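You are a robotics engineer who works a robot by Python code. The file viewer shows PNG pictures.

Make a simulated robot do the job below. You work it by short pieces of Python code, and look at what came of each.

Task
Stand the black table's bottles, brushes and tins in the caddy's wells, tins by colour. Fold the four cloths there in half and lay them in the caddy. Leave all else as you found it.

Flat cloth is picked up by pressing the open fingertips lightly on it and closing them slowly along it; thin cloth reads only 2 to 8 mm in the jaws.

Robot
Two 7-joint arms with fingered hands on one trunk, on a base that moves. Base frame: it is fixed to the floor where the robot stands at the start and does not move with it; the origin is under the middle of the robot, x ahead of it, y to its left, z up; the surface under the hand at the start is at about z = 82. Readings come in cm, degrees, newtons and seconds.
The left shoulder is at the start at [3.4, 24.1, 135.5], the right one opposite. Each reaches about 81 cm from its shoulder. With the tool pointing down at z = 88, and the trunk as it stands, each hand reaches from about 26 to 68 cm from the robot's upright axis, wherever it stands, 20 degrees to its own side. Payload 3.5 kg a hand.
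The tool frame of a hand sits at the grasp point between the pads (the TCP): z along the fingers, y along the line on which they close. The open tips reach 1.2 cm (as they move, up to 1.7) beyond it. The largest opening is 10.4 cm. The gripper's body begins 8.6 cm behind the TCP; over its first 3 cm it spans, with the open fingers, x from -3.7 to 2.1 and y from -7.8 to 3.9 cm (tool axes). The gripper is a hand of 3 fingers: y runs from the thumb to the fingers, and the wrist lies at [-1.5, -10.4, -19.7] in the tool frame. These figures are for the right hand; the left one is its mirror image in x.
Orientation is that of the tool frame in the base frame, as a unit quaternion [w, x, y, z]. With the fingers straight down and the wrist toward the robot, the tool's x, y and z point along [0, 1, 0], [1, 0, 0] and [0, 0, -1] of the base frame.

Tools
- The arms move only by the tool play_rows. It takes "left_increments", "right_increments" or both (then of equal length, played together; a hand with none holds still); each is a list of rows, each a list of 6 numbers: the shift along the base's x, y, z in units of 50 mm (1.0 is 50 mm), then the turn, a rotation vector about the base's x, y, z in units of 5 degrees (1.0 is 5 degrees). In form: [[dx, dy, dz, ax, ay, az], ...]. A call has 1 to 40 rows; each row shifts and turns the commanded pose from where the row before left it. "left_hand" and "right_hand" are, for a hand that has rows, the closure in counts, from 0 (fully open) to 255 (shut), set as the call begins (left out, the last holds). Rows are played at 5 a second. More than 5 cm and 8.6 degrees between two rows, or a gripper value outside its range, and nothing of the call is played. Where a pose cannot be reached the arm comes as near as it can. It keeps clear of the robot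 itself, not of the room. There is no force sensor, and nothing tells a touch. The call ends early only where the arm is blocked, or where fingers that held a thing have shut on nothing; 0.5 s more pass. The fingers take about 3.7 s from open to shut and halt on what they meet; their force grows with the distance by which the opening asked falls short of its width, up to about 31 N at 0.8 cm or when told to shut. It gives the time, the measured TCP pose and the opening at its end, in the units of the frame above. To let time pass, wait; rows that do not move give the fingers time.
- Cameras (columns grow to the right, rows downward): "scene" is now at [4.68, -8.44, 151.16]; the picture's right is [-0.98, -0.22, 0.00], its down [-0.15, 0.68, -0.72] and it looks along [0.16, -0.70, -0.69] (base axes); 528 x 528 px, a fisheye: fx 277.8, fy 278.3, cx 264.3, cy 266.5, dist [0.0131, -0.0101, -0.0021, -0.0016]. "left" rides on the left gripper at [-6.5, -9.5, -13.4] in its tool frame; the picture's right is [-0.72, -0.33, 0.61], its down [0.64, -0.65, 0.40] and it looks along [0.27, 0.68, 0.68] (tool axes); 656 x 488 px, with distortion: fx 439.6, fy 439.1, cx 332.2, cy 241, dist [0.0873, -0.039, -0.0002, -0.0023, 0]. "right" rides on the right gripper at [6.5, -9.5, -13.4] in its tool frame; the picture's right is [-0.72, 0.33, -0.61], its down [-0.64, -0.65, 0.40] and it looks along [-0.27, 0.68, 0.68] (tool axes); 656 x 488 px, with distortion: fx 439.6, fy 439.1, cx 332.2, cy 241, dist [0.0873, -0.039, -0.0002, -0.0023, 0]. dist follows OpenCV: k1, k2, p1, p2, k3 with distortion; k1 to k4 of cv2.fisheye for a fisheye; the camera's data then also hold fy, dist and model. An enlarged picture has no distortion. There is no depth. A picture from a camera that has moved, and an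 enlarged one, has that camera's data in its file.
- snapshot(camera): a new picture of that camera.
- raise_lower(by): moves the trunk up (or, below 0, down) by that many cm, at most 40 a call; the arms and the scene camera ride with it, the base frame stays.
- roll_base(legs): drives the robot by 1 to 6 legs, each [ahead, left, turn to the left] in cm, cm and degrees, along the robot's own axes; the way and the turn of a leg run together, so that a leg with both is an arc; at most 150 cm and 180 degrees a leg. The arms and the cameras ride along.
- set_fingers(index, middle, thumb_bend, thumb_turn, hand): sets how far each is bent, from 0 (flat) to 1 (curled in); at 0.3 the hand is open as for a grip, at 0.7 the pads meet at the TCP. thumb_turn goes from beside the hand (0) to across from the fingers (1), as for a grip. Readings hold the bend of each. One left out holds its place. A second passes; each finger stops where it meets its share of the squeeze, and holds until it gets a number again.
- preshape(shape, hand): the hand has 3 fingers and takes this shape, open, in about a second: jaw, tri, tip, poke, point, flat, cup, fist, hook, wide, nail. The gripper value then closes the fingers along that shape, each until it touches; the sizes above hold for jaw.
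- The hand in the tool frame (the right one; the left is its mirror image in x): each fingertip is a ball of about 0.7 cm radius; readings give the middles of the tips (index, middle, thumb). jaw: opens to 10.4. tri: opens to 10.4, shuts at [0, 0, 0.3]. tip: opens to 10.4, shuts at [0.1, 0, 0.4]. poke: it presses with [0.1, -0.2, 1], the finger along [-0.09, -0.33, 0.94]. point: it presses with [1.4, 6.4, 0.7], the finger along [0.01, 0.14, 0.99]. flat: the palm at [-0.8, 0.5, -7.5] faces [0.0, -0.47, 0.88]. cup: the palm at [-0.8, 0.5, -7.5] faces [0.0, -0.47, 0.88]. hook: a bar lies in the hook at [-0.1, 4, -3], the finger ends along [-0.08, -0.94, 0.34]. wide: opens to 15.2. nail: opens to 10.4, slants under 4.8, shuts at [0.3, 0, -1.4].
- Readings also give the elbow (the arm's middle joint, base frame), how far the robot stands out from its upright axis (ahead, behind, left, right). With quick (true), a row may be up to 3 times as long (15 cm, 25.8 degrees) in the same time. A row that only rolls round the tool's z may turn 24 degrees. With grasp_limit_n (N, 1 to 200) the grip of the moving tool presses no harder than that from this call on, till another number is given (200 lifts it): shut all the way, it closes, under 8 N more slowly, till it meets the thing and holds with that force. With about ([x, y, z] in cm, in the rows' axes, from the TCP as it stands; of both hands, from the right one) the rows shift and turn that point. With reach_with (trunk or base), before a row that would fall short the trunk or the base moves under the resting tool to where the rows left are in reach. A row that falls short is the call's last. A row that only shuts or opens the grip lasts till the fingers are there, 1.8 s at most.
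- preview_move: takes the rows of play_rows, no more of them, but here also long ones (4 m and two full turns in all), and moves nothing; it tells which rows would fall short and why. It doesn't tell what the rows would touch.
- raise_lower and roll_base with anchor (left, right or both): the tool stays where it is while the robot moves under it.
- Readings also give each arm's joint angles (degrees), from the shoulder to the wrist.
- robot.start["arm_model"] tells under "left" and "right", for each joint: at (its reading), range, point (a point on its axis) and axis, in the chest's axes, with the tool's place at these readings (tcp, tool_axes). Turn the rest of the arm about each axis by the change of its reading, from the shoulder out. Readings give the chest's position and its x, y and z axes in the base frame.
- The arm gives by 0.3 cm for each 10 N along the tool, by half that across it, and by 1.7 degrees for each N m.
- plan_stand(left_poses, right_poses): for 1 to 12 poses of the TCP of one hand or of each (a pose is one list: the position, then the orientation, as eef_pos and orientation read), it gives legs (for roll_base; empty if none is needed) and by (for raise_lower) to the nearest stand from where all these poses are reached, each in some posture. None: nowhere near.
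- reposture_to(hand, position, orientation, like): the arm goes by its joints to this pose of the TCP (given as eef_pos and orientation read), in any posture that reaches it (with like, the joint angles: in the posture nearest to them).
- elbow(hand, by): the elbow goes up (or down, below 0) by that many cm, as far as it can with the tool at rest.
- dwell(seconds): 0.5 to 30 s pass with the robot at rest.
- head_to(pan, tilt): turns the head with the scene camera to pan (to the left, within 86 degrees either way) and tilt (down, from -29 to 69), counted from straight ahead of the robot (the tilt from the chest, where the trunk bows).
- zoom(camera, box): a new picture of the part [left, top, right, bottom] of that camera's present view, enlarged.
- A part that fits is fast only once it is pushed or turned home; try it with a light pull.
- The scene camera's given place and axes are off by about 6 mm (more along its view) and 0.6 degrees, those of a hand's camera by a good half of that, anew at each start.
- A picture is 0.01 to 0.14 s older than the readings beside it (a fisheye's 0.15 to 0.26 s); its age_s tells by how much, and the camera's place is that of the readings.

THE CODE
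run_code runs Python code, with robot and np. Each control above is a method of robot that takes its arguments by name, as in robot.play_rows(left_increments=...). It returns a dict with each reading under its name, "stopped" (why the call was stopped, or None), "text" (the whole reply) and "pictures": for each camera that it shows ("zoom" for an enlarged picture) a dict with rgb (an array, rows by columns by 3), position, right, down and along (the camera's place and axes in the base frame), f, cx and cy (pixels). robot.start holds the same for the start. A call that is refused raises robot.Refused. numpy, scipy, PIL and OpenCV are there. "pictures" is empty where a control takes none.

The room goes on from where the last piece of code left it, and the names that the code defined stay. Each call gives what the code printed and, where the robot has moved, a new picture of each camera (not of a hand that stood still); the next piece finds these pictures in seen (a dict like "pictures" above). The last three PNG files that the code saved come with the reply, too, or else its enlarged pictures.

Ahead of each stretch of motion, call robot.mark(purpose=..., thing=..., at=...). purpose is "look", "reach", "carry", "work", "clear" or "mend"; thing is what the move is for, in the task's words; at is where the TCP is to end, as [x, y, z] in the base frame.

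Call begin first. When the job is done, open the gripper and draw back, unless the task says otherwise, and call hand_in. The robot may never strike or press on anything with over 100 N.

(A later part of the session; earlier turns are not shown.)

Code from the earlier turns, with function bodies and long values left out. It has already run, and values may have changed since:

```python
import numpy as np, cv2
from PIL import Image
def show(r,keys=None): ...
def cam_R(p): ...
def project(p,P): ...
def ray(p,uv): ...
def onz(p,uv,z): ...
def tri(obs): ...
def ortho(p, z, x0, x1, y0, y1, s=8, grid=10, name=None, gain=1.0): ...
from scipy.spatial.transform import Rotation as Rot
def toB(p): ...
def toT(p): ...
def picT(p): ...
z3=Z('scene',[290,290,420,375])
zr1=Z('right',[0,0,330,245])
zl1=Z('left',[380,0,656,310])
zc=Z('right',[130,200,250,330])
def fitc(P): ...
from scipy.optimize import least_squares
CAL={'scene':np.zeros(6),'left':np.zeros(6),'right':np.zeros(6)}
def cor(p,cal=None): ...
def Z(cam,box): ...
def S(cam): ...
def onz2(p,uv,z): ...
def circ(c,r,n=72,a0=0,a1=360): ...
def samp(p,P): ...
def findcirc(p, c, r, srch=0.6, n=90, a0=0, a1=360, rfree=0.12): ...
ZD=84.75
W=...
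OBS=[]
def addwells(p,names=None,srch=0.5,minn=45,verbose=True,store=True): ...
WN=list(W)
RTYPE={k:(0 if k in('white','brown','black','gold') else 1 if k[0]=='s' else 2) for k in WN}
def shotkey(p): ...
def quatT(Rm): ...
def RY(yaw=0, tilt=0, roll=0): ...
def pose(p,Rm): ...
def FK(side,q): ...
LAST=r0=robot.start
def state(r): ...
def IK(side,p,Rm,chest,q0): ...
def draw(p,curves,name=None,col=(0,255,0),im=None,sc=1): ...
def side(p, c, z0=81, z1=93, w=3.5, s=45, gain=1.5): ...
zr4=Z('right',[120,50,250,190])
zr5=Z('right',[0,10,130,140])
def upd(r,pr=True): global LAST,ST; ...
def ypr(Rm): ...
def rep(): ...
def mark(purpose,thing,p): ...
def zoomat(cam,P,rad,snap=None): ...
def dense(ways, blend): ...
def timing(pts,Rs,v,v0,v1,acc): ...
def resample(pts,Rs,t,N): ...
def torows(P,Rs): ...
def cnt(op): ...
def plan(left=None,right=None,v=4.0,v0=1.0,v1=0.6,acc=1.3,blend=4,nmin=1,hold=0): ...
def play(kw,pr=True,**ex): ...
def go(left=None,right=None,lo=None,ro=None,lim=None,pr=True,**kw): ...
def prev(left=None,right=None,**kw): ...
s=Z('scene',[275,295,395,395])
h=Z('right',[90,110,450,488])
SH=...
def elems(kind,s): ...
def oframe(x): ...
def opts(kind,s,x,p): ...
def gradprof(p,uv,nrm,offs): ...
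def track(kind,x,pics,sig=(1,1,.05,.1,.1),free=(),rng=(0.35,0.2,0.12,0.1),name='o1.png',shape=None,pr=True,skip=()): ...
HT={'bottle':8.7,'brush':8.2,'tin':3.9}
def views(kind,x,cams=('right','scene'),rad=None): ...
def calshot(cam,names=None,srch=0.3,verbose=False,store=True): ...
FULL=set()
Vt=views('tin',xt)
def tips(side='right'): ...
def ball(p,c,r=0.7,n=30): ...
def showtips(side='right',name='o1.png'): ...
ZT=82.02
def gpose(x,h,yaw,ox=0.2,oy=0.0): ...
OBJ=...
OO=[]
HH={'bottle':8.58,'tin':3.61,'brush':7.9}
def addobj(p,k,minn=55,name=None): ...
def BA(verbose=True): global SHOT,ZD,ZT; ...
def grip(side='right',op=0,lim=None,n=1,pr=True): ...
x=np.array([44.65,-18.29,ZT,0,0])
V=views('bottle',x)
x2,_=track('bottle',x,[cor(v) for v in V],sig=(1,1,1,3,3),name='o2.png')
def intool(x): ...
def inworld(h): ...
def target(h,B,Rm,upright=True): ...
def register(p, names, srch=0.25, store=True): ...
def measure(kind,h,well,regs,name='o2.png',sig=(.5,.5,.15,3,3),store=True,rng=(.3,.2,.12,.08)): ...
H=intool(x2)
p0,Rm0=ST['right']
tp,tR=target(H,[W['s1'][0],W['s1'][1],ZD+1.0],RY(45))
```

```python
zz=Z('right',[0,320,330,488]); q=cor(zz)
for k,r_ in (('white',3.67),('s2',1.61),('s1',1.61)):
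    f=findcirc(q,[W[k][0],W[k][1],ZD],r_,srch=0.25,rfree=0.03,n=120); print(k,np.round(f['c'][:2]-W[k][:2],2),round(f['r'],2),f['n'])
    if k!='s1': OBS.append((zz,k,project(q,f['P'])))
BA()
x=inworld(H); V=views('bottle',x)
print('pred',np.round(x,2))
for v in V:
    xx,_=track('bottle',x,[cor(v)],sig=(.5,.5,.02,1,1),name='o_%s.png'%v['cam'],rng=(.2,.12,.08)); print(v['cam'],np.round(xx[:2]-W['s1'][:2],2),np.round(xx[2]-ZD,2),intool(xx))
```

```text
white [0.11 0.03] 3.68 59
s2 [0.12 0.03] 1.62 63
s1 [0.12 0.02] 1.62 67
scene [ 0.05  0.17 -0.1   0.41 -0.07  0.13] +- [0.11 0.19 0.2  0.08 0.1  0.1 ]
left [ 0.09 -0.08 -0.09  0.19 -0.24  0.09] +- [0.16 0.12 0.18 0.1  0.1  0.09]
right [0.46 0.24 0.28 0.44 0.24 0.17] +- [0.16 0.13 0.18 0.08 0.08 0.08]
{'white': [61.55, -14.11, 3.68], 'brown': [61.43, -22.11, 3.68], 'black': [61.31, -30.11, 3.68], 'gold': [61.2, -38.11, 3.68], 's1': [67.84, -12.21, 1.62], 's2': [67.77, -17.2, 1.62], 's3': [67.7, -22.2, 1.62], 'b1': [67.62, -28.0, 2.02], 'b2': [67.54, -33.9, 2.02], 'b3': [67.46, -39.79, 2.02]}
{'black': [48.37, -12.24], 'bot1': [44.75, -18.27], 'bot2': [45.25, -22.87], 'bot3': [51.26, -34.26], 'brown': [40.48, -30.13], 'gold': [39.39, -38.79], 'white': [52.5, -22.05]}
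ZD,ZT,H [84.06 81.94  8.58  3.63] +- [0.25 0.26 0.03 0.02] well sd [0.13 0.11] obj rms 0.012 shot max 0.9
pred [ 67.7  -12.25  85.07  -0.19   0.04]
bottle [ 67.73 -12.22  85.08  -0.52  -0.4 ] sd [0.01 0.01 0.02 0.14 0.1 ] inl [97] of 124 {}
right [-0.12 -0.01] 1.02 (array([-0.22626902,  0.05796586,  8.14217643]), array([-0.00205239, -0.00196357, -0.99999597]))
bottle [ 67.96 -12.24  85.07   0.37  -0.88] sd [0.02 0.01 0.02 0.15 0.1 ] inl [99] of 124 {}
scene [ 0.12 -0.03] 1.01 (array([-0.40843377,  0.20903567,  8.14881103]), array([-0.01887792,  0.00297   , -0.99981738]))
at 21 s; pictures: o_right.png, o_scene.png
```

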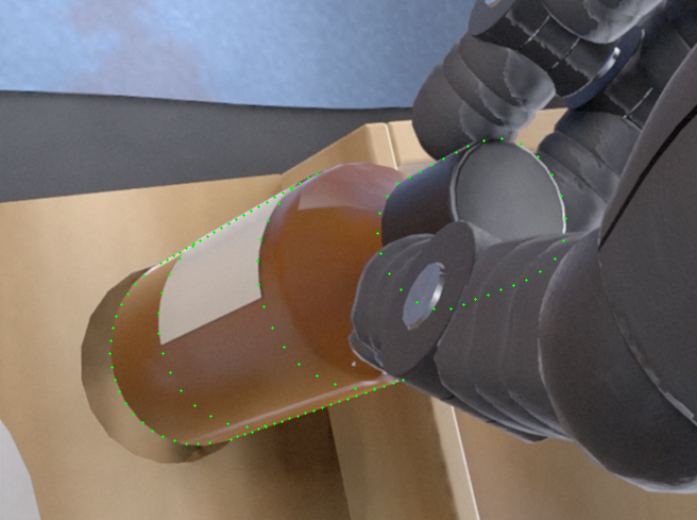

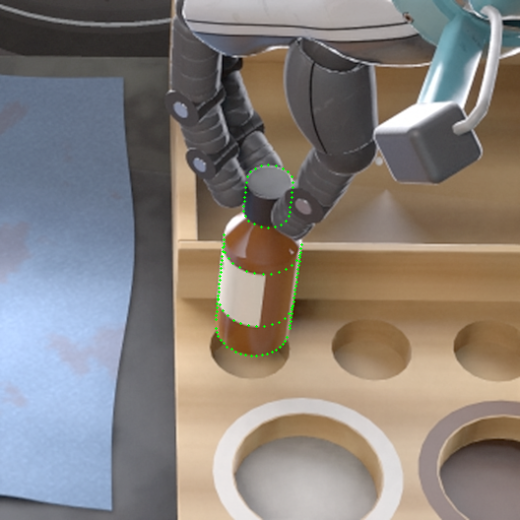

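```python
for v in V:
    q=cor(v)
    for k in ('white','s1','s2','s3'):
        f=findcirc(q,[W[k][0],W[k][1],ZD],W[k][2],srch=0.25,rfree=0.03,n=120)
        if f: print(v['cam'],k,np.round(f['c'][:2]-W[k][:2],2),round(f['r'],2),f['n'])
for k,v in SHOT.items(): print(k[0],np.round(k[1:4],1),np.round(v,2))
showtips(name='o1.png')
z=cor(zoomat('scene',[x[:3],x[:3]+[0,0,3]],2.0))
im=draw(z,[opts('bottle',SH['bottle'],[67.73,-12.22,85.08,-0.52,-0.4],z)[0],circ([W['s1'][0],W['s1'][1],ZD],1.62,40)],'o2.png',sc=2)
```

```text
right s1 [ 0.02 -0.01] 1.62 71
scene white [0.01 0.  ] 3.69 83
scene s1 [ 0. -0.] 1.63 81
scene s2 [ 0. -0.] 1.63 108
scene s3 [0.   0.01] 1.62 76
left [ 25.4  -7.  114.8] [-0.   -0.    0.01  0.    0.01  0.01]
left [ 30.4 -12.  114.9] [ 0.    0.   -0.01  0.   -0.02 -0.  ]
right [ 20.8 -35.6 117.2] [-0.01  0.01 -0.    0.02  0.01  0.  ]
right [ 25.7 -40.7 117.2] [ 0.    0.01 -0.    0.01  0.    0.  ]
right [ 28.7 -23.7 109.4] [ 0.02  0.01 -0.   -0.01 -0.    0.01]
right [ 33.2 -20.2 103.6] [ 0.01 -0.02  0.01 -0.01 -0.01 -0.  ]
right [ 56.1 -14.4 106.5] [-0.02  0.01 -0.    0.01  0.01 -0.01]
scene [ 11.4  -0.3 150.6] [ 0.03 -0.   -0.07 -0.02 -0.03 -0.05]
scene [ 17.3  -5.4 145.6] [ 0.01 -0.    0.06  0.02  0.01  0.02]
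scene [ 17.4  -5.4 145.5] [-0.01  0.01  0.    0.    0.   -0.  ]
scene [ 17.4  -5.4 145.5] [-0.02 -0.    0.    0.01  0.    0.02]
scene [ 17.4  -5.4 145.5] [-0.    0.01 -0.    0.    0.    0.01]
at 21 s; pictures: o1.png, o2.png
```

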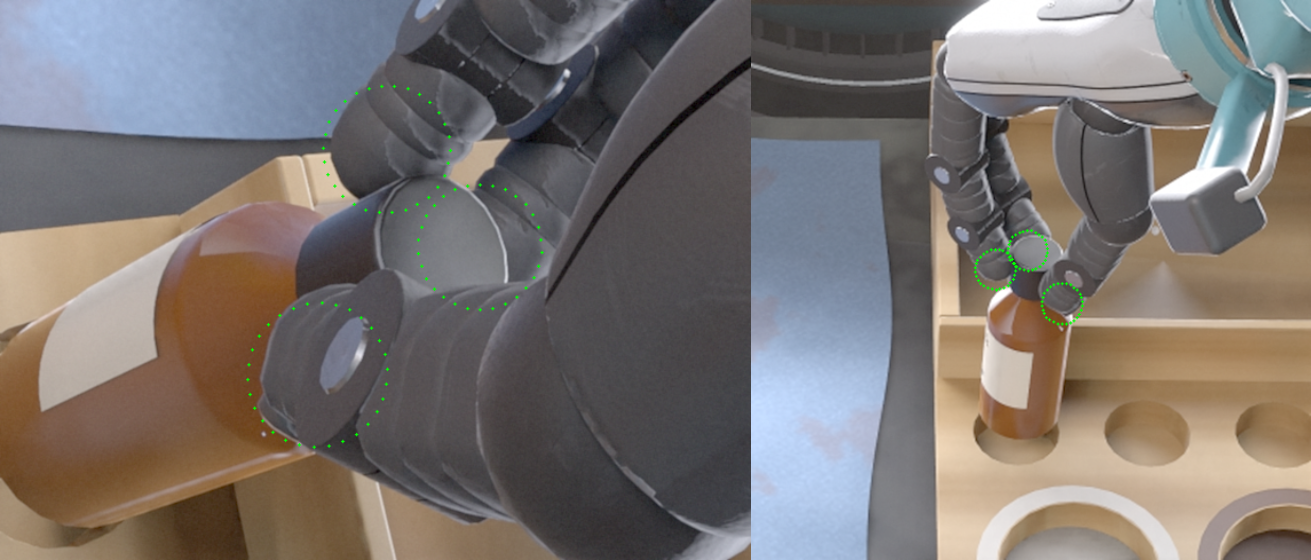

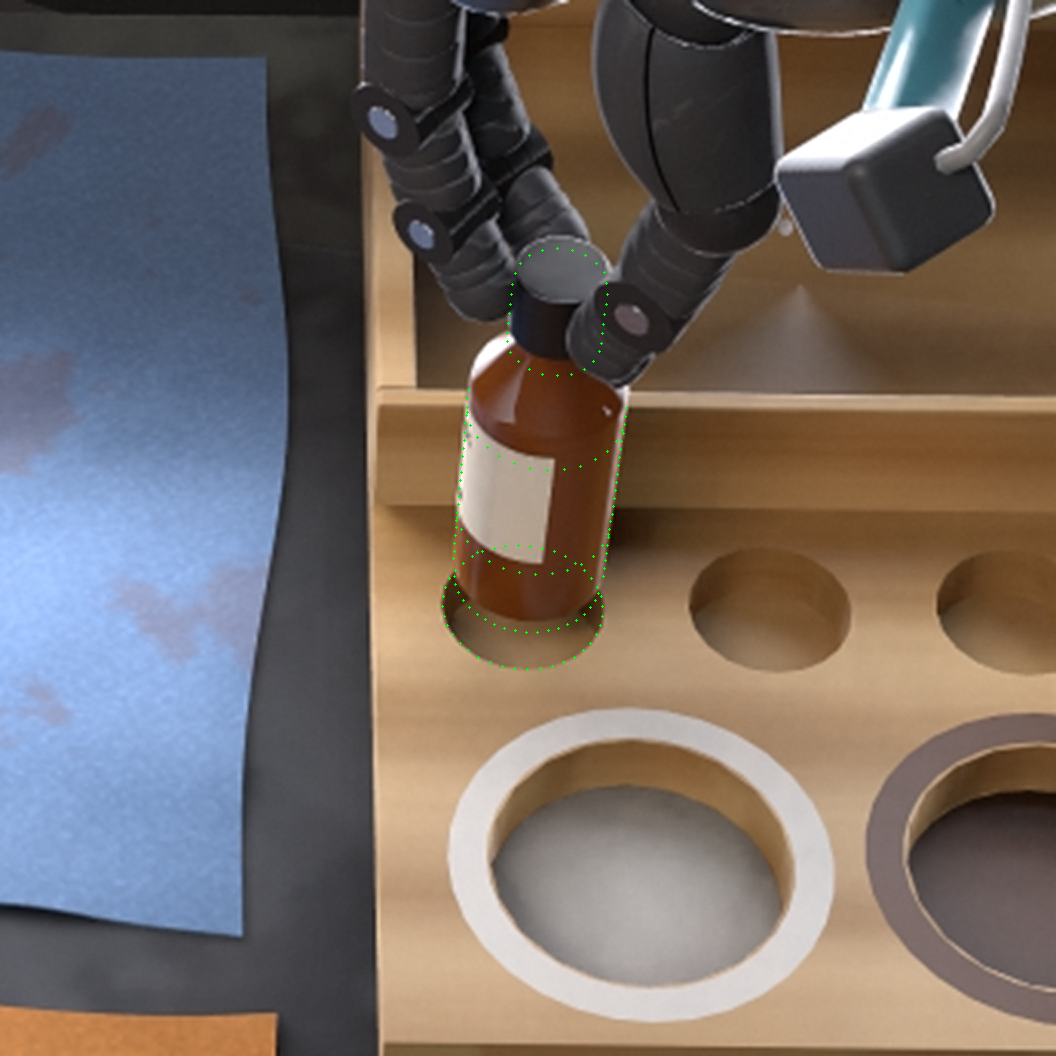

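```python
upd(robot.dwell(seconds=0.5))
x=inworld(H); V=views('bottle',x)
print('pred',np.round(x,2))
for v in V:
    xx,_=track('bottle',x-[0,0,.1,0,0],[cor(v)],sig=(.5,.5,.02,1,1),name='o_%s.png'%v['cam'],rng=(.2,.12,.08)); print(v['cam'],np.round(xx[:2]-W['s1'][:2],2),np.round(xx[2]-ZD,2),intool(xx))
    q=cor(v)
    for k in ('s1','s2'):
        f=findcirc(q,[W[k][0],W[k][1],ZD],W[k][2],srch=0.25,rfree=0.03,n=120)
        if f: print(v['cam'],k,np.round(f['c'][:2]-W[k][:2],2),round(f['r'],2),f['n'])
```

```text
t 21.1 stopped: None
  left [ 45.97  30.02 100.89] [-10.2  -0.1  -0.1] open 10.36 elbow [ 12.  39. 108.] [1.6, 41.0, 11.2, 125.3, 44.7, -84.2, 6.6]
  right [ 67.45 -12.18  93.22] [45.4  0.5 -0.4] open 1.08 elbow [ 35. -31. 114.] [57.5, 6.7, -42.5, 48.7, 51.0, -56.6, -24.5]
  chest [  7.46  -5.36 130.57] pitch 3.5 base [ 5.2 -5.6] -20.8 out [67.0, 24.0, 52.0, 33.0]
pred [ 67.7  -12.31  85.07  -0.27   0.18]
bottle [ 67.77 -12.26  84.98  -0.28  -0.28] sd [0.01 0.01 0.02 0.15 0.1 ] inl [107] of 124 {}
right [-0.07 -0.05] 0.92 (array([-0.23336832,  0.09971806,  8.23911401]), array([-0.00621616,  0.00177461, -0.9999791 ]))
right s1 [ 0.03 -0.01] 1.62 72
bottle [ 67.83 -12.31  84.98  -0.47  -0.22] sd [0.02 0.01 0.02 0.14 0.1 ] inl [104] of 124 {}
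scene [-0.02 -0.1 ] 0.91 (array([-0.3045478 ,  0.10472072,  8.24756916]), array([-0.00315123,  0.00019835, -0.99999502]))
scene s1 [-0.01 -0.03] 1.62 81
scene s2 [-0.01 -0.03] 1.63 108
at 21 s; pictures: scene, o_right.png, o_scene.png
```

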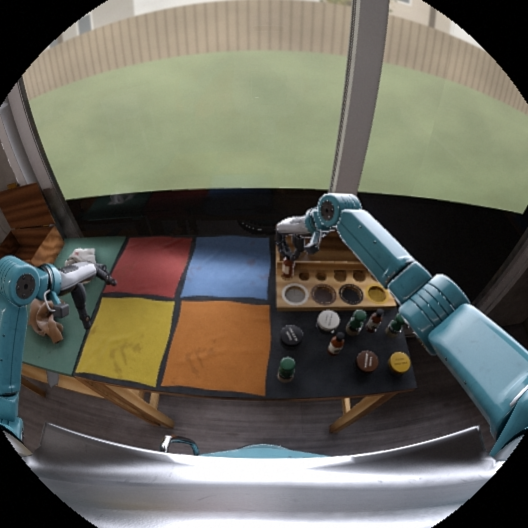

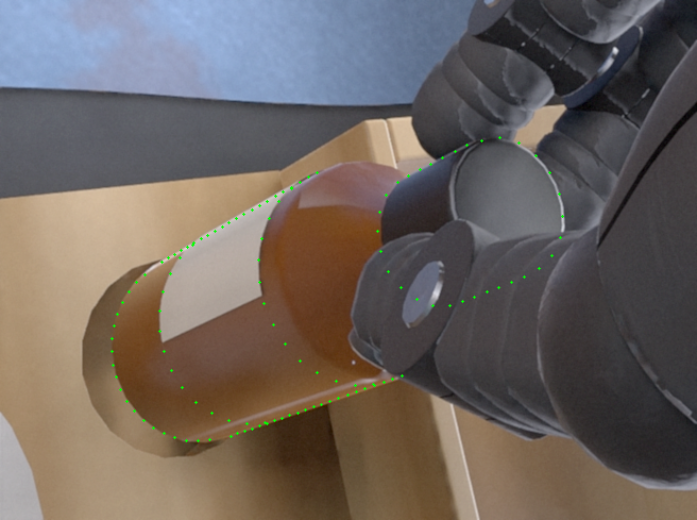

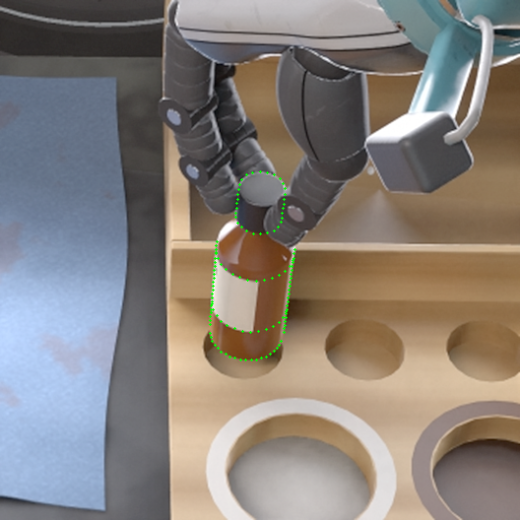

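```python
def measure(kind,h,well,name='o2.png',ztol=0.02,pr=True,rng=(.25,.15,.1,.08),regs=None):
    x=inworld(h); V=views(kind,x-[0,0,.6,0,0],rad=4.2 if kind=='tin' else 2.9); res=[]; ims=[]
    for v in V:
        q=cor(v); ds=[]
        for k in [well]+(regs or []):
            f=findcirc(q,[W[k][0],W[k][1],ZD],W[k][2],srch=0.2,rfree=0.03,n=120)
            if f and f['n']>=40: ds.append(np.r_[f['c'][:2]-W[k][:2],f['n']])
        d=np.average(np.array(ds)[:,:2],axis=0,weights=np.array(ds)[:,2]) if ds else np.zeros(2)
        xx,_=track(kind,x,[q],sig=(.5,.5,ztol,1.5,1.5),name=None,rng=rng,pr=pr)
        off=xx[:2]-W[well][:2]-d; res.append(np.r_[off,xx[2]-ZD,xx[3:]])
        print('  ',v['cam'],'rim',np.round(ds,2).tolist(),'off',np.round(off,2),'h',round(xx[2]-ZD,2),'tilt',np.round(xx[3:],1),'in hand',np.round(intool(xx)[0]-h[0],2))
        g=dict(q); g['rgb']=(255*(q['rgb']/255.)**0.7).astype(np.uint8)
        im=draw(g,[opts(kind,SH[kind],xx,q)[0]]); im=draw(g,[circ([W[well][0]+d[0],W[well][1]+d[1],ZD],W[well][2],40)],im=im,col=(255,0,0))
        ims.append(cv2.resize(im,(int(im.shape[1]*520/im.shape[0]),520)))
    Image.fromarray(np.hstack(ims)).save(name)
    return np.array(res)
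H=(np.array([-0.24,0.10,8.24]),np.array([-0.005,0.001,-1.0]))
p,Rm=ST['right']
go(right=[p+[0.07,0.05,-0.5],p+[0.07,0.05,-1.35]],v=0.5,v0=.4,v1=.3,blend=.2,hold=2)
m=measure('bottle',H,'s1')
```

```text
t 22.2 stopped: None
  left [ 45.98  30.02 100.9 ] [-10.2  -0.1  -0.1] open 10.36 elbow [ 12.  39. 108.] [1.6, 41.0, 11.2, 125.3, 44.7, -84.2, 6.6]
  right [ 67.52 -12.13  91.92] [45.4  0.5 -0.4] open 1.08 elbow [ 35. -31. 114.] [57.3, 5.6, -42.4, 45.5, 51.4, -54.6, -26.5]
  chest [  7.46  -5.36 130.57] pitch 3.5 base [ 5.2 -5.6] -20.8 out [67.0, 24.0, 52.0, 33.0]
bottle [ 67.79 -12.2   83.7   -0.12  -0.3 ] sd [0.01 0.01 0.02 0.16 0.11] inl [100] of 124 {}
   right rim [[0.0, -0.0, 66.0]] off [-0.06  0.  ] h -0.37 tilt [-0.1 -0.3] in hand [ 0.05 -0.03 -0.01]
bottle [ 67.85 -12.25  83.69  -0.84  -0.61] sd [0.02 0.01 0.02 0.16 0.09] inl [96] of 124 {}
   scene rim [[0.0, -0.03, 72.0]] off [ 0.01 -0.01] h -0.37 tilt [-0.8 -0.6] in hand [-0.03 -0.02 -0.  ]
at 22 s; pictures: scene, right, o2.png
```

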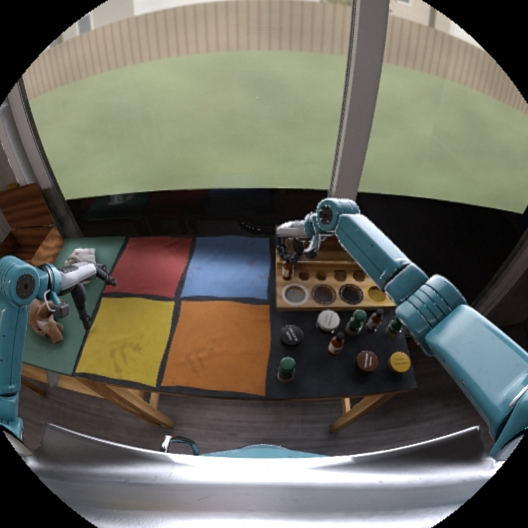

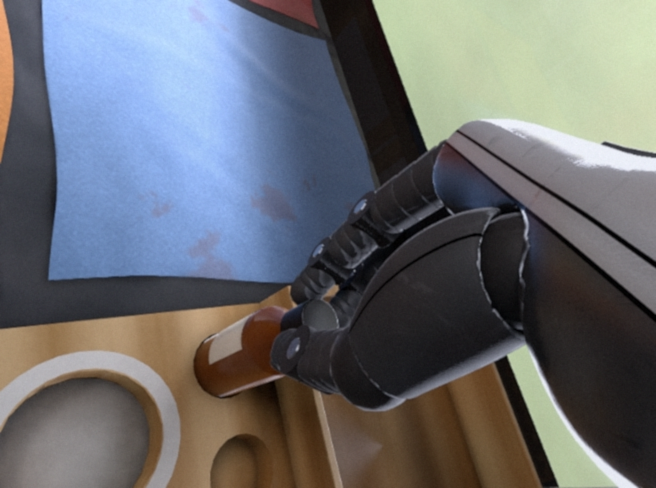

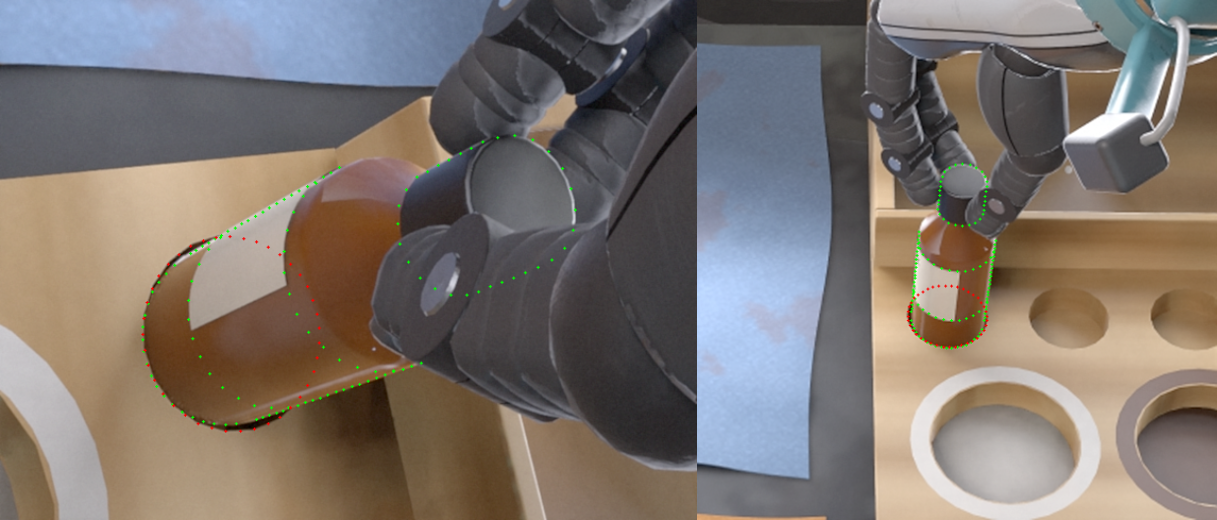

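```python
zz=cor(zoomat('scene',[[W[k][0],W[k][1],ZD] for k in ('white','s2','s3','b1')],4))
for k,r_ in (('white',2.9),('brown',2.9),('s2',1.6),('s3',1.6),('b1',2.0)):
    best=[]
    for d in np.arange(0.8,2.3,0.02):
        th=np.radians(np.linspace(-50,50,30))-0.2
        U=np.c_[np.cos(th),np.sin(th),0*th]; c=np.array([W[k][0],W[k][1],ZD-d])
        a,_=samp(zz,c+U*(r_-.06)); b,_=samp(zz,c+U*(r_+.06)); best.append((np.linalg.norm(a-b,axis=1).mean(),d))
    print(k,np.round(max(best),2))
def locate(kind,xy,cams=('scene',),name='o1.png',rng=(.5,.3,.15,.1)):
    x=np.array([xy[0],xy[1],ZT,0,0]); V=views(kind,x,cams)
    return track(kind,x,[cor(v) for v in V],sig=(1,1,.02,.05,.05),name=name,rng=rng)[0]
xb=locate('bottle',OBJ['bot2'][1:])
```

```text
white [1.38 1.5 ]
brown [5.7  1.52]
s2 [0.49 1.38]
s3 [0.53 2.28]
b1 [0.49 2.28]
bottle [ 45.23 -22.89  81.94   0.01   0.02] sd [0.01 0.01 0.02 0.05 0.05] inl [98] of 124 {}
at 22 s; pictures: o1.png
```

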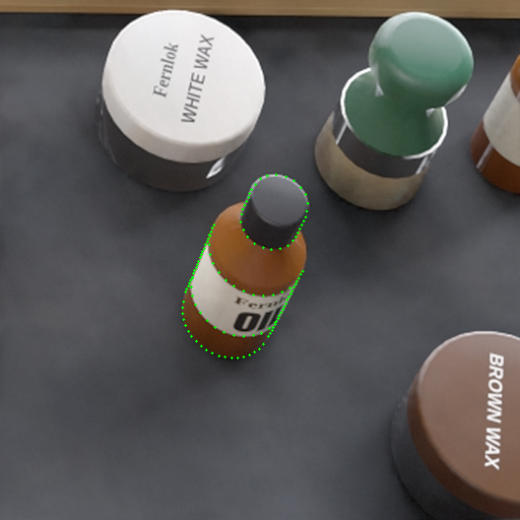

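```python
p,Rm=ST['right']
go(right=[p+[0,0,-1.12]],v=0.5,v0=.4,v1=.3,pr=False)
FULL.add('s1')
p,Rm=ST['right']
mark('clear','bottle',p+[0,0,5])
grip('right',3.4,pr=False); print(LAST['right_opening'])
g,Rg=gpose(xb,8.25,45,oy=0.0)
mark('reach','bottle',g)
go(right=[(p+[0,0,5],Rm),(g+[0,0,5],Rg),(g,Rg)],blend=2.5,v=3.5,v1=0.4,hold=1)
def check(kind,x,h):
    V=views(kind,x); x2,_=track(kind,x,[cor(v) for v in V],sig=(1,1,.05,.1,.1),name='o2.png')
    print('in tool',np.round((x2[:3]+[0,0,h]-ST['right'][0])@ST['right'][1],2)); return x2
xb=check('bottle',xb,7.8)
```

```text
3.29
t 27.4 stopped: None
  left [ 45.97  30.02 100.9 ] [-10.2  -0.1  -0.1] open 10.36 elbow [ 12.  39. 108.] [1.6, 41.0, 11.2, 125.3, 44.7, -84.2, 6.6]
  right [ 45.03 -22.77  90.06] [45.2 -0.1 -0.1] open 3.39 elbow [ 17. -49. 108.] [17.1, 43.1, -35.9, 115.4, 44.3, -60.1, -2.3]
  chest [  7.46  -5.36 130.57] pitch 3.5 base [ 5.2 -5.6] -20.8 out [48.0, 24.0, 52.0, 51.0]
bottle [ 45.22 -22.9   81.94   0.05   0.07] sd [0.01 0.01 0.02 0.07 0.06] inl [86, 100] of 124 {}
in tool [-0.23  0.05  0.32]
at 27 s; pictures: scene, right, o2.png
```

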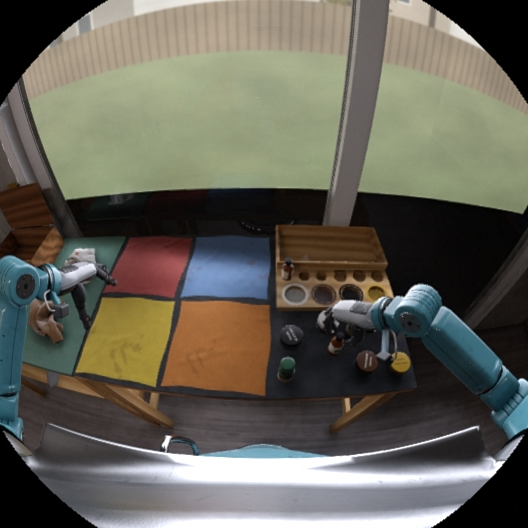

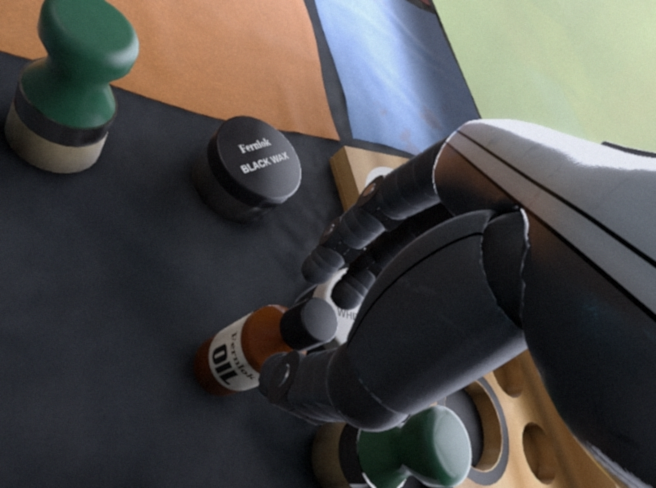

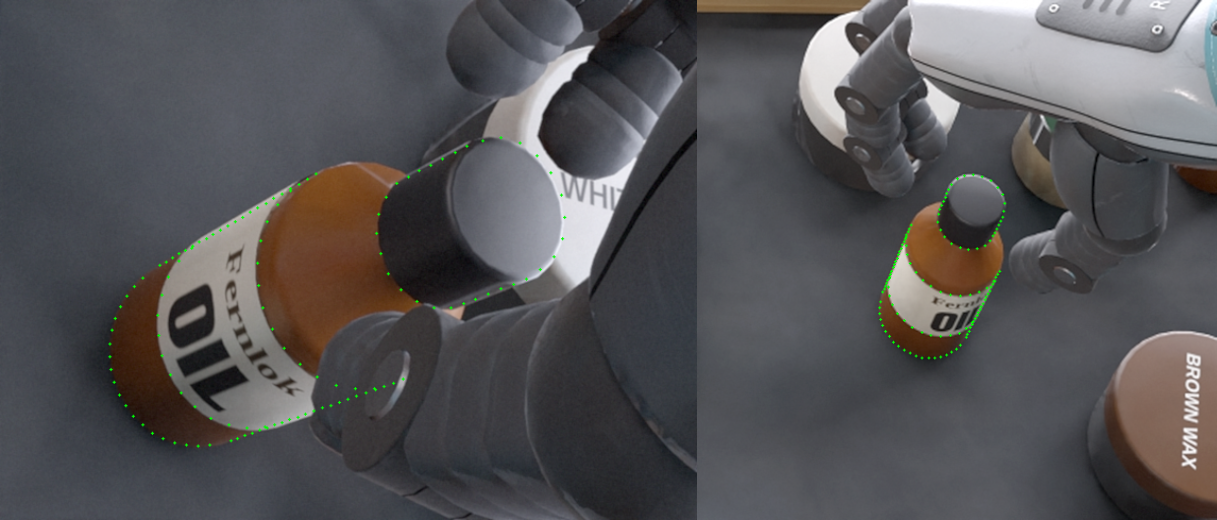

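```python
def take(kind,x,lim=10):
    grip('right',0,lim=lim,pr=False); print('opening',LAST['right_opening'],LAST['right_fingertips'])
    V=views(kind,x); x2,_=track(kind,x,[cor(v) for v in V],sig=(1,1,.05,3,3),name='o1.png')
    h=intool(x2); print('held',np.round(h[0],2),np.round(h[1],3)); return h,x2
def carry(kind,h,well,yaw,lift=6.5,hover=0.8,via=None,thing=None,off=(0,0)):
    p0,Rm0=ST['right']
    tp,tR=target(h,[W[well][0]+off[0],W[well][1]+off[1],ZD+hover+0.08],RY(yaw))
    mark('carry',thing or kind,tp-[0,0,hover+1.5])
    ways=[(p0+[0,0,lift],Rm0)]+(via or [])+[(np.r_[tp[:2],max(p0[2]+lift,tp[2]+2)],tR),(tp,tR)]
    go(right=ways,blend=2.5,v=3.5,v1=0.4,hold=2)
    return measure(kind,h,well)
H,x2=take('bottle',xb)
if 0.7<LAST['right_opening']<1.5 and np.abs(x2[3:]).max()<4:
    m=carry('bottle',H,'s2',45)
```

```text
opening 0.98 [[0.61, 1.16, 0.38], [-1.12, 0.99, 0.4], [-0.03, -1.41, 0.34]]
bottle [ 45.08 -22.83  82.07   1.65   0.16] sd [0.01 0.01 0.02 0.11 0.09] inl [85, 84] of 124 {}
held [-0.07 -0.01  8.05] [-0.02   0.021 -1.   ]
t 32.1 stopped: None
  left [ 45.97  30.02 100.9 ] [-10.2  -0.1  -0.1] open 10.36 elbow [ 12.  39. 108.] [1.6, 41.0, 11.2, 125.3, 44.7, -84.2, 6.6]
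  right [ 67.54 -17.1   93.  ] [44.8  1.4 -0.9] open 1.12 elbow [ 34. -34. 114.] [55.0, 12.8, -40.2, 53.2, 53.8, -57.2, -28.0]
  chest [  7.45  -5.36 130.57] pitch 3.5 base [ 5.2 -5.6] -20.8 out [67.0, 24.0, 52.0, 36.0]
bottle [ 67.76 -17.08  84.96   0.1   -0.71] sd [0.01 0.01 0.02 0.13 0.09] inl [101] of 124 {}
   right rim [[0.05, 0.0, 79.0]] off [-0.07  0.12] h 0.9 tilt [ 0.1 -0.7] in hand [ 0.05 -0.01 -0.01]
bottle [ 67.74 -17.18  84.95  -0.02  -0.59] sd [0.02 0.01 0.02 0.15 0.1 ] inl [94] of 124 {}
   scene rim [[0.0, -0.02, 74.0]] off [-0.03  0.04] h 0.89 tilt [-0.  -0.6] in hand [-0.01 -0.09 -0.01]
at 32 s; pictures: scene, right, o1.png, o2.png
```

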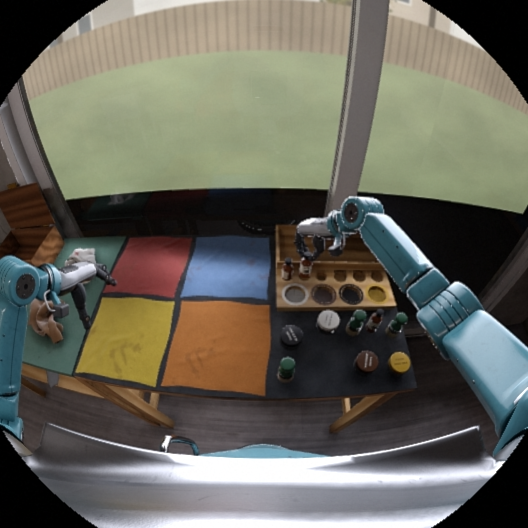

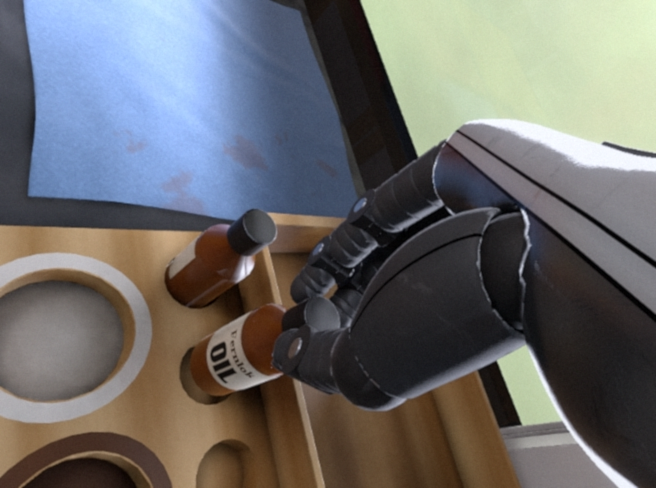

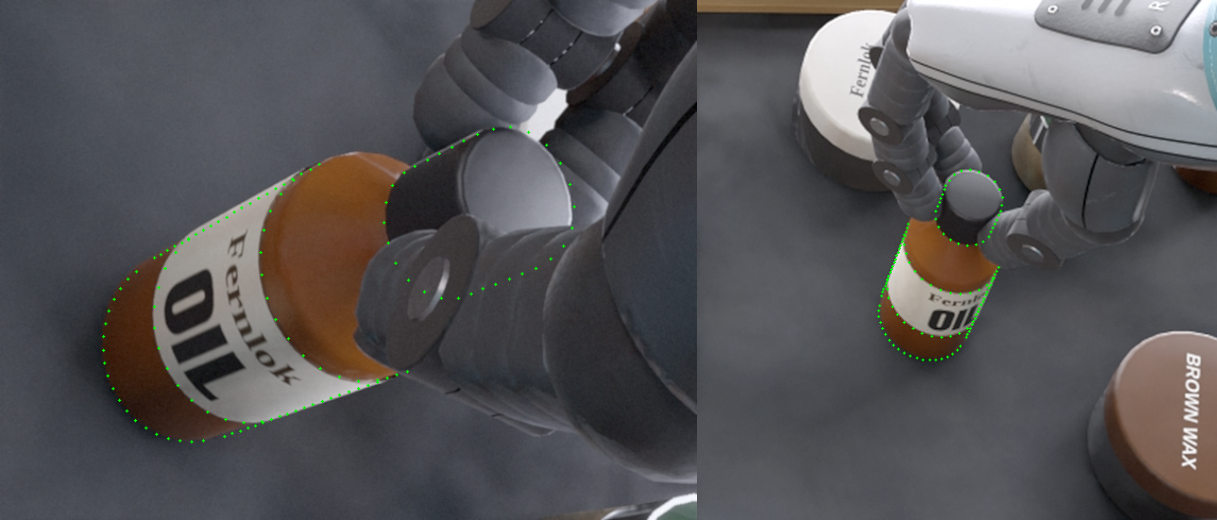

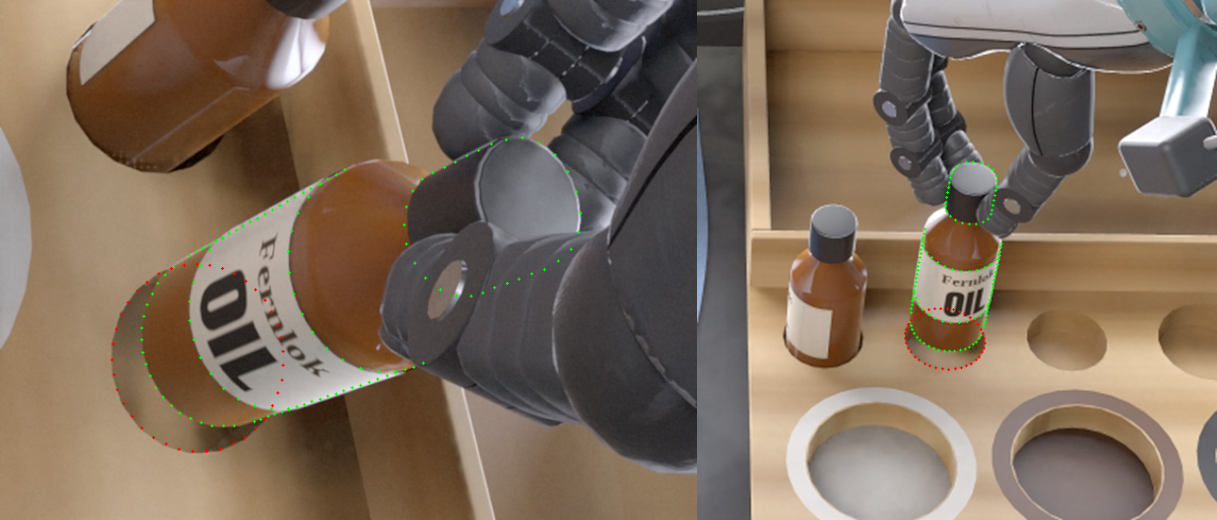

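```python
def insert(kind,h,well,m,depth=1.45):
    off=m[:,:2].mean(0); hh=m[:,2].mean(); p,Rm=ST['right']
    go(right=[p+[-off[0],-off[1],-(hh-0.35)],p+[-off[0],-off[1],-(hh+depth)]],v=0.55,v0=.35,v1=.3,blend=.15,hold=1,pr=False)
    x=inworld(h); V=views(kind,x,rad=4.2 if kind=='tin' else 2.9)
    xx,_=track(kind,x,[cor(V[0])],sig=(.5,.5,.5,2,2),name=None,rng=(.25,.15,.1,.08),skip=(1,))
    print('z',np.round(ST['right'][0],2),'asked',round(p[2]-hh-depth,2),'shift in hand',np.round(intool(xx)[0]-h[0],2),'off',np.round(xx[:3]-[W[well][0],W[well][1],ZD],2),'open',LAST['right_opening'])
    ims=[]
    for v in V:
        g=cor(v); g['rgb']=(255*(g['rgb']/255.)**0.7).astype(np.uint8)
        im=draw(g,[opts(kind,SH[kind],x,g)[0]]); ims.append(cv2.resize(im,(int(im.shape[1]*520/im.shape[0]),520)))
    Image.fromarray(np.hstack(ims)).save('o2.png')
    return np.linalg.norm(intool(xx)[0]-h[0])
e=insert('bottle',H,'s2',m)
xb=locate('bottle',OBJ['bot3'][1:])
```

```text
bottle [ 67.56 -17.19  83.07  -0.54  -1.14] sd [0.02 0.01 0.06 0.24 0.11] inl [84] of 124 {}
z [ 67.55 -17.17  90.65] asked 90.65 shift in hand [ 0.16 -0.18 -0.48] off [-0.22  0.01 -0.99] open 1.12
bottle [ 51.23 -34.29  81.93   0.01   0.04] sd [0.01 0.01 0.02 0.05 0.05] inl [94] of 124 {}
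at 33 s; pictures: scene, right, o2.png, o1.png
```

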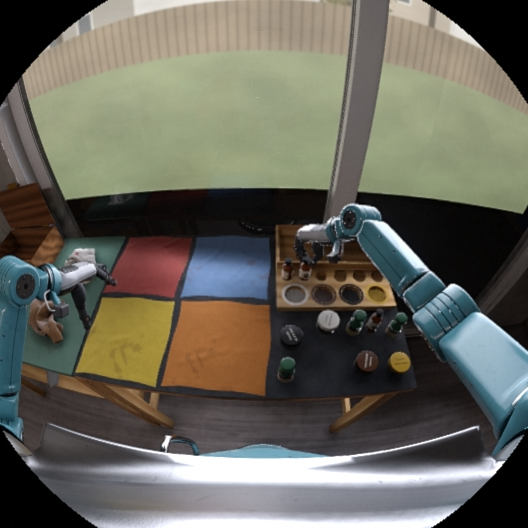

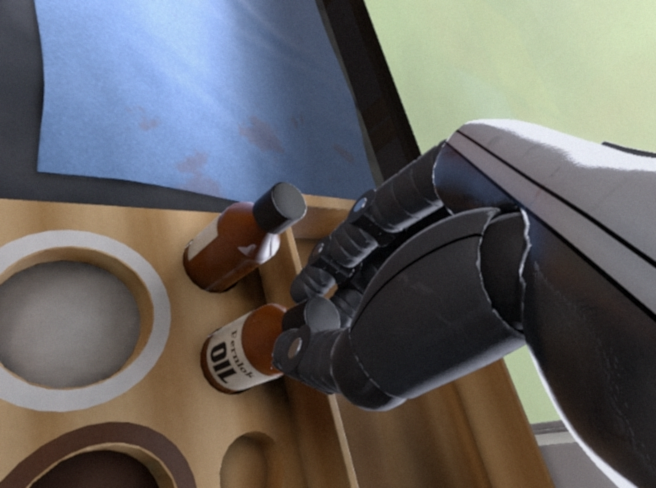

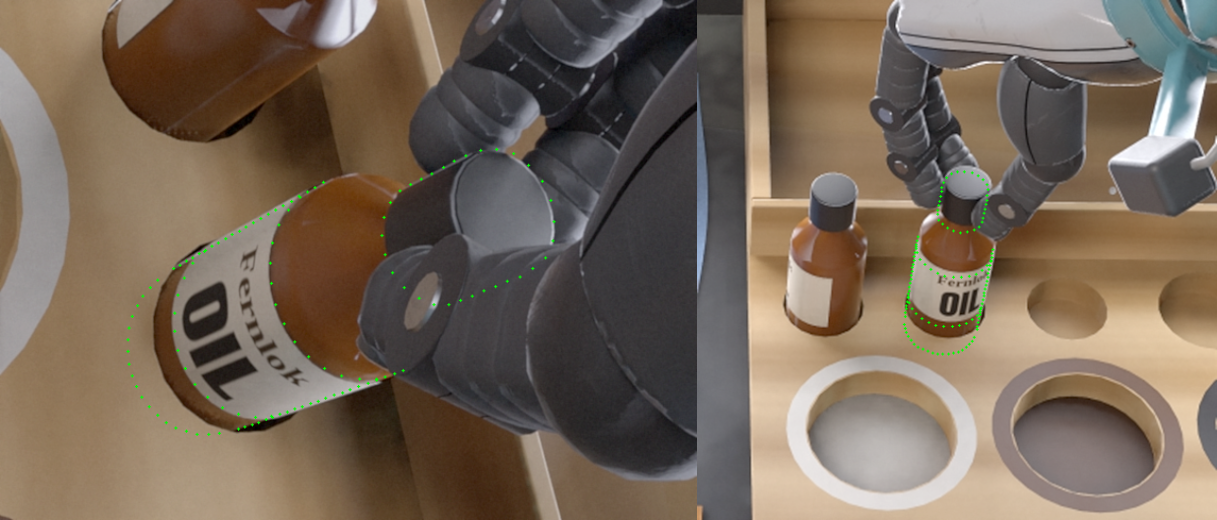

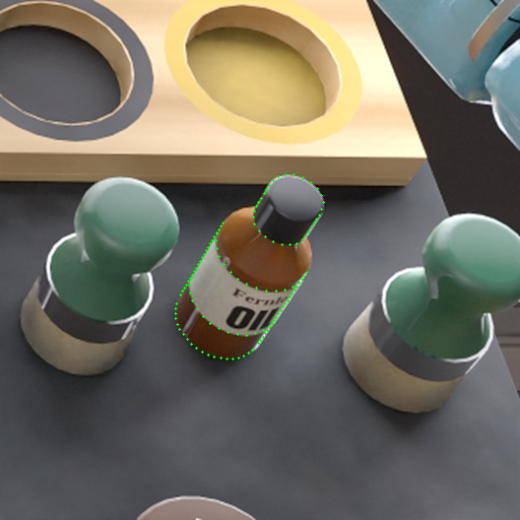

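```python
def release_to(kind,op,g,Rg,nxt,up=5,over=5,ro=None,via=None):
    p,Rm=ST['right']
    mark('clear',kind,p+[0,0,up])
    grip('right',op,pr=False)
    mark('reach',nxt,g)
    go(right=[(p+[0,0,up],Rm)]+(via or [])+[(g+[0,0,over],Rg),(g,Rg)],blend=2.5,v=3.5,v1=0.4,hold=1,ro=ro)
FULL.add('s2')
g,Rg=gpose(xb,8.3,45,oy=0.0)
release_to('bottle',3.4,g,Rg,'bottle')
xb=check('bottle',xb,7.8)
```

```text
t 37.7 stopped: None
  left [ 45.97  30.02 100.9 ] [-10.2  -0.1  -0.1] open 10.36 elbow [ 12.  39. 108.] [1.5, 40.9, 11.2, 125.2, 44.6, -84.0, 6.5]
  right [ 51.09 -34.19  90.19] [44.7 -0.   0. ] open 3.25 elbow [ 18. -51. 112.] [21.7, 49.1, -28.3, 96.3, 67.0, -56.2, -26.7]
  chest [  7.43  -5.36 130.67] pitch 3.5 base [ 5.2 -5.6] -20.8 out [52.0, 24.0, 52.0, 54.0]
bottle [ 51.19 -34.26  82.01  -0.01   0.13] sd [0.01 0.01 0.01 0.07 0.06] inl [76, 94] of 124 {}
in tool [-0.12  0.02  0.38]
at 38 s; pictures: scene, right, o2.png
```

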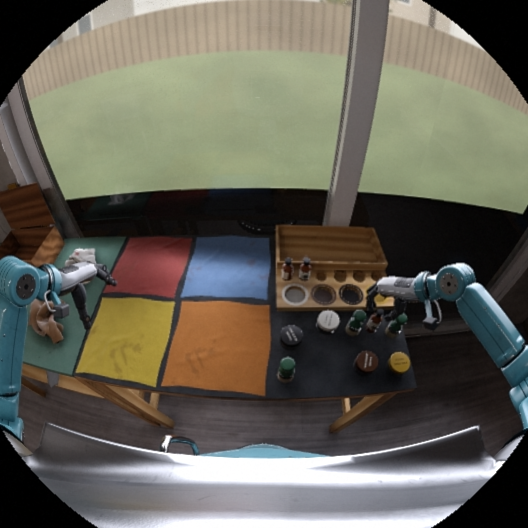

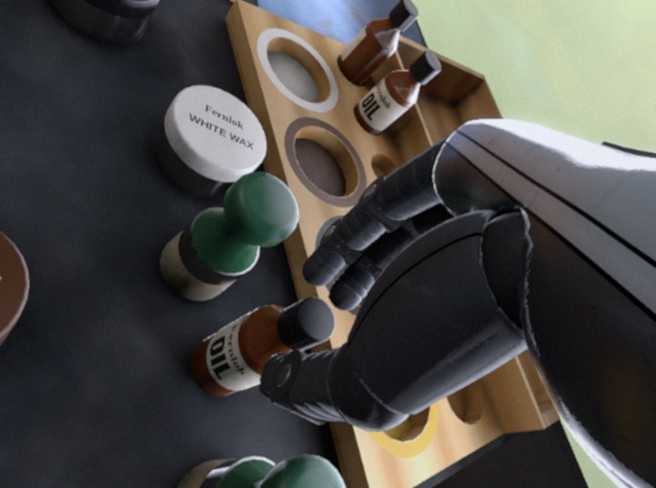

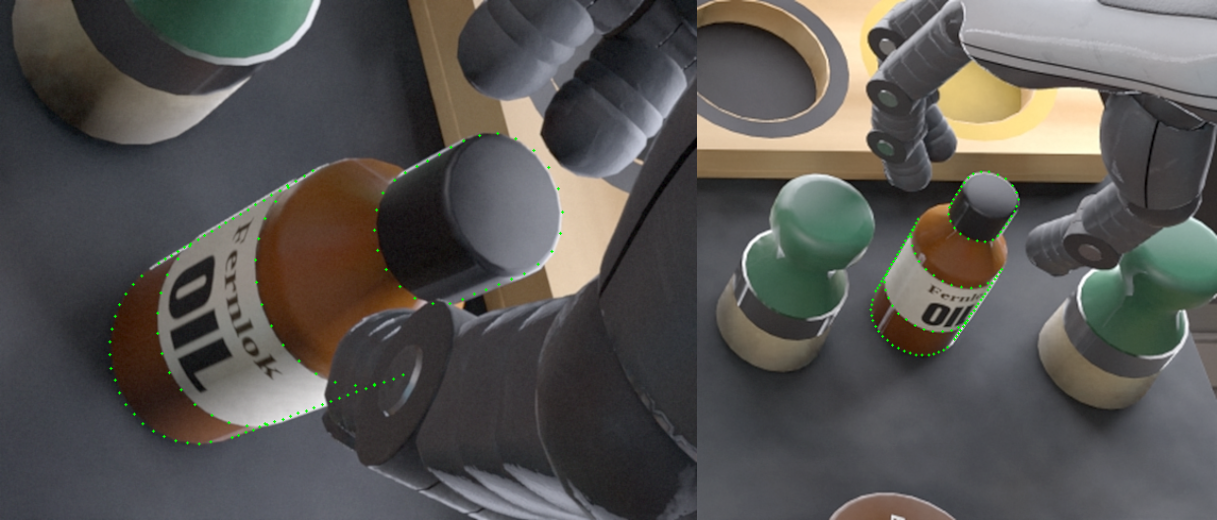

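```python
calshot('right',['white','brown'])
_el=elems
def elems(kind,s):
    if kind=='brush':
        return [('sil',0.3,s['r0'],s['f0']-.3,s['r1'],10),('front',s['zb'],s['r0'],24),('front',s['f0'],s['rf'],22),('sil',s['f0']+.1,s['rf'],s['f1']-.1,s['rf'],8),('front',s['f1'],s['rf'],22),
                ('back',s['zt'],s['rt'],14),('sil',s['zk']-.1,s['rk'],s['zk']+.1,s['rk'],3)]
    return _el(kind,s)
SH['brush']=dict(r0=1.88,zb=0.1,r1=1.78,f0=2.3,f1=3.62,rf=1.78,zt=7.65,rt=1.52,rk=1.6,zk=7.1)
xr=np.array([50.95,-28.85,ZT,0,0]); Vr=views('brush',xr)
xr,shr=track('brush',xr,[cor(v) for v in Vr],sig=(1,1,.05,.1,.1),free=('r0','r1','f0','f1','rf','zt','rt','rk'),name='o3.png',rng=(.3,.2,.12,.1,.08))
XR2=xr.copy()
H,x2=take('bottle',xb)
if 0.7<LAST['right_opening']<1.5 and np.abs(x2[3:]).max()<4:
    m=carry('bottle',H,'s3',45,lift=6.5)
```

```text
right {'white': [0.04, -0.0, 90], 'brown': [0.04, -0.01, 83]}
brush [ 50.92 -28.96  82.13  -0.01   0.06] sd [0.01 0.   0.02 0.08 0.06] inl [115, 96] of 124 {'r0': np.float64(1.86), 'r1': np.float64(1.83), 'f0': np.float64(2.27), 'f1': np.float64(3.66), 'rf': np.float64(1.77), 'zt': np.float64(7.65), 'rt': np.float64(1.55), 'rk': np.float64(1.6)}
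opening 1.19 [[0.66, 1.39, 0.34], [-1.13, 1.02, 0.25], [-0.06, -1.32, 0.33]]
bottle [ 51.19 -34.22  82.05   1.41   1.49] sd [0.01 0.01 0.01 0.11 0.09] inl [86, 87] of 124 {}
held [-0.09  0.05  8.14] [ 0.001  0.036 -0.999]
t 42.2 stopped: None
  left [ 45.97  30.02 100.9 ] [-10.2  -0.1  -0.1] open 10.36 elbow [ 12.  39. 108.] [1.5, 40.9, 11.2, 125.2, 44.6, -84.0, 6.5]
  right [ 67.46 -22.4   93.11] [45.3  1.8 -0.1] open 1.08 elbow [ 33. -37. 114.] [54.3, 18.2, -37.9, 53.1, 60.2, -58.5, -35.0]
  chest [  7.44  -5.36 130.67] pitch 3.5 base [ 5.2 -5.6] -20.8 out [67.0, 24.0, 52.0, 39.0]
bottle [ 67.86 -22.15  84.98  -1.63  -1.16] sd [0.01 0.01 0.02 0.13 0.09] inl [99] of 124 {}
   right rim [[0.01, -0.02, 81.0]] off [0.15 0.07] h 0.92 tilt [-1.6 -1.2] in hand [-0.01  0.16 -0.01]
bottle [ 67.89 -22.19  84.98  -1.29  -0.78] sd [0.02 0.01 0.02 0.14 0.1 ] inl [100] of 124 {}
   scene rim [[-0.01, -0.03, 88.0]] off [0.2  0.04] h 0.91 tilt [-1.3 -0.8] in hand [-0.05  0.15 -0.  ]
at 42 s; pictures: scene, right, o3.png, o1.png, o2.png
```

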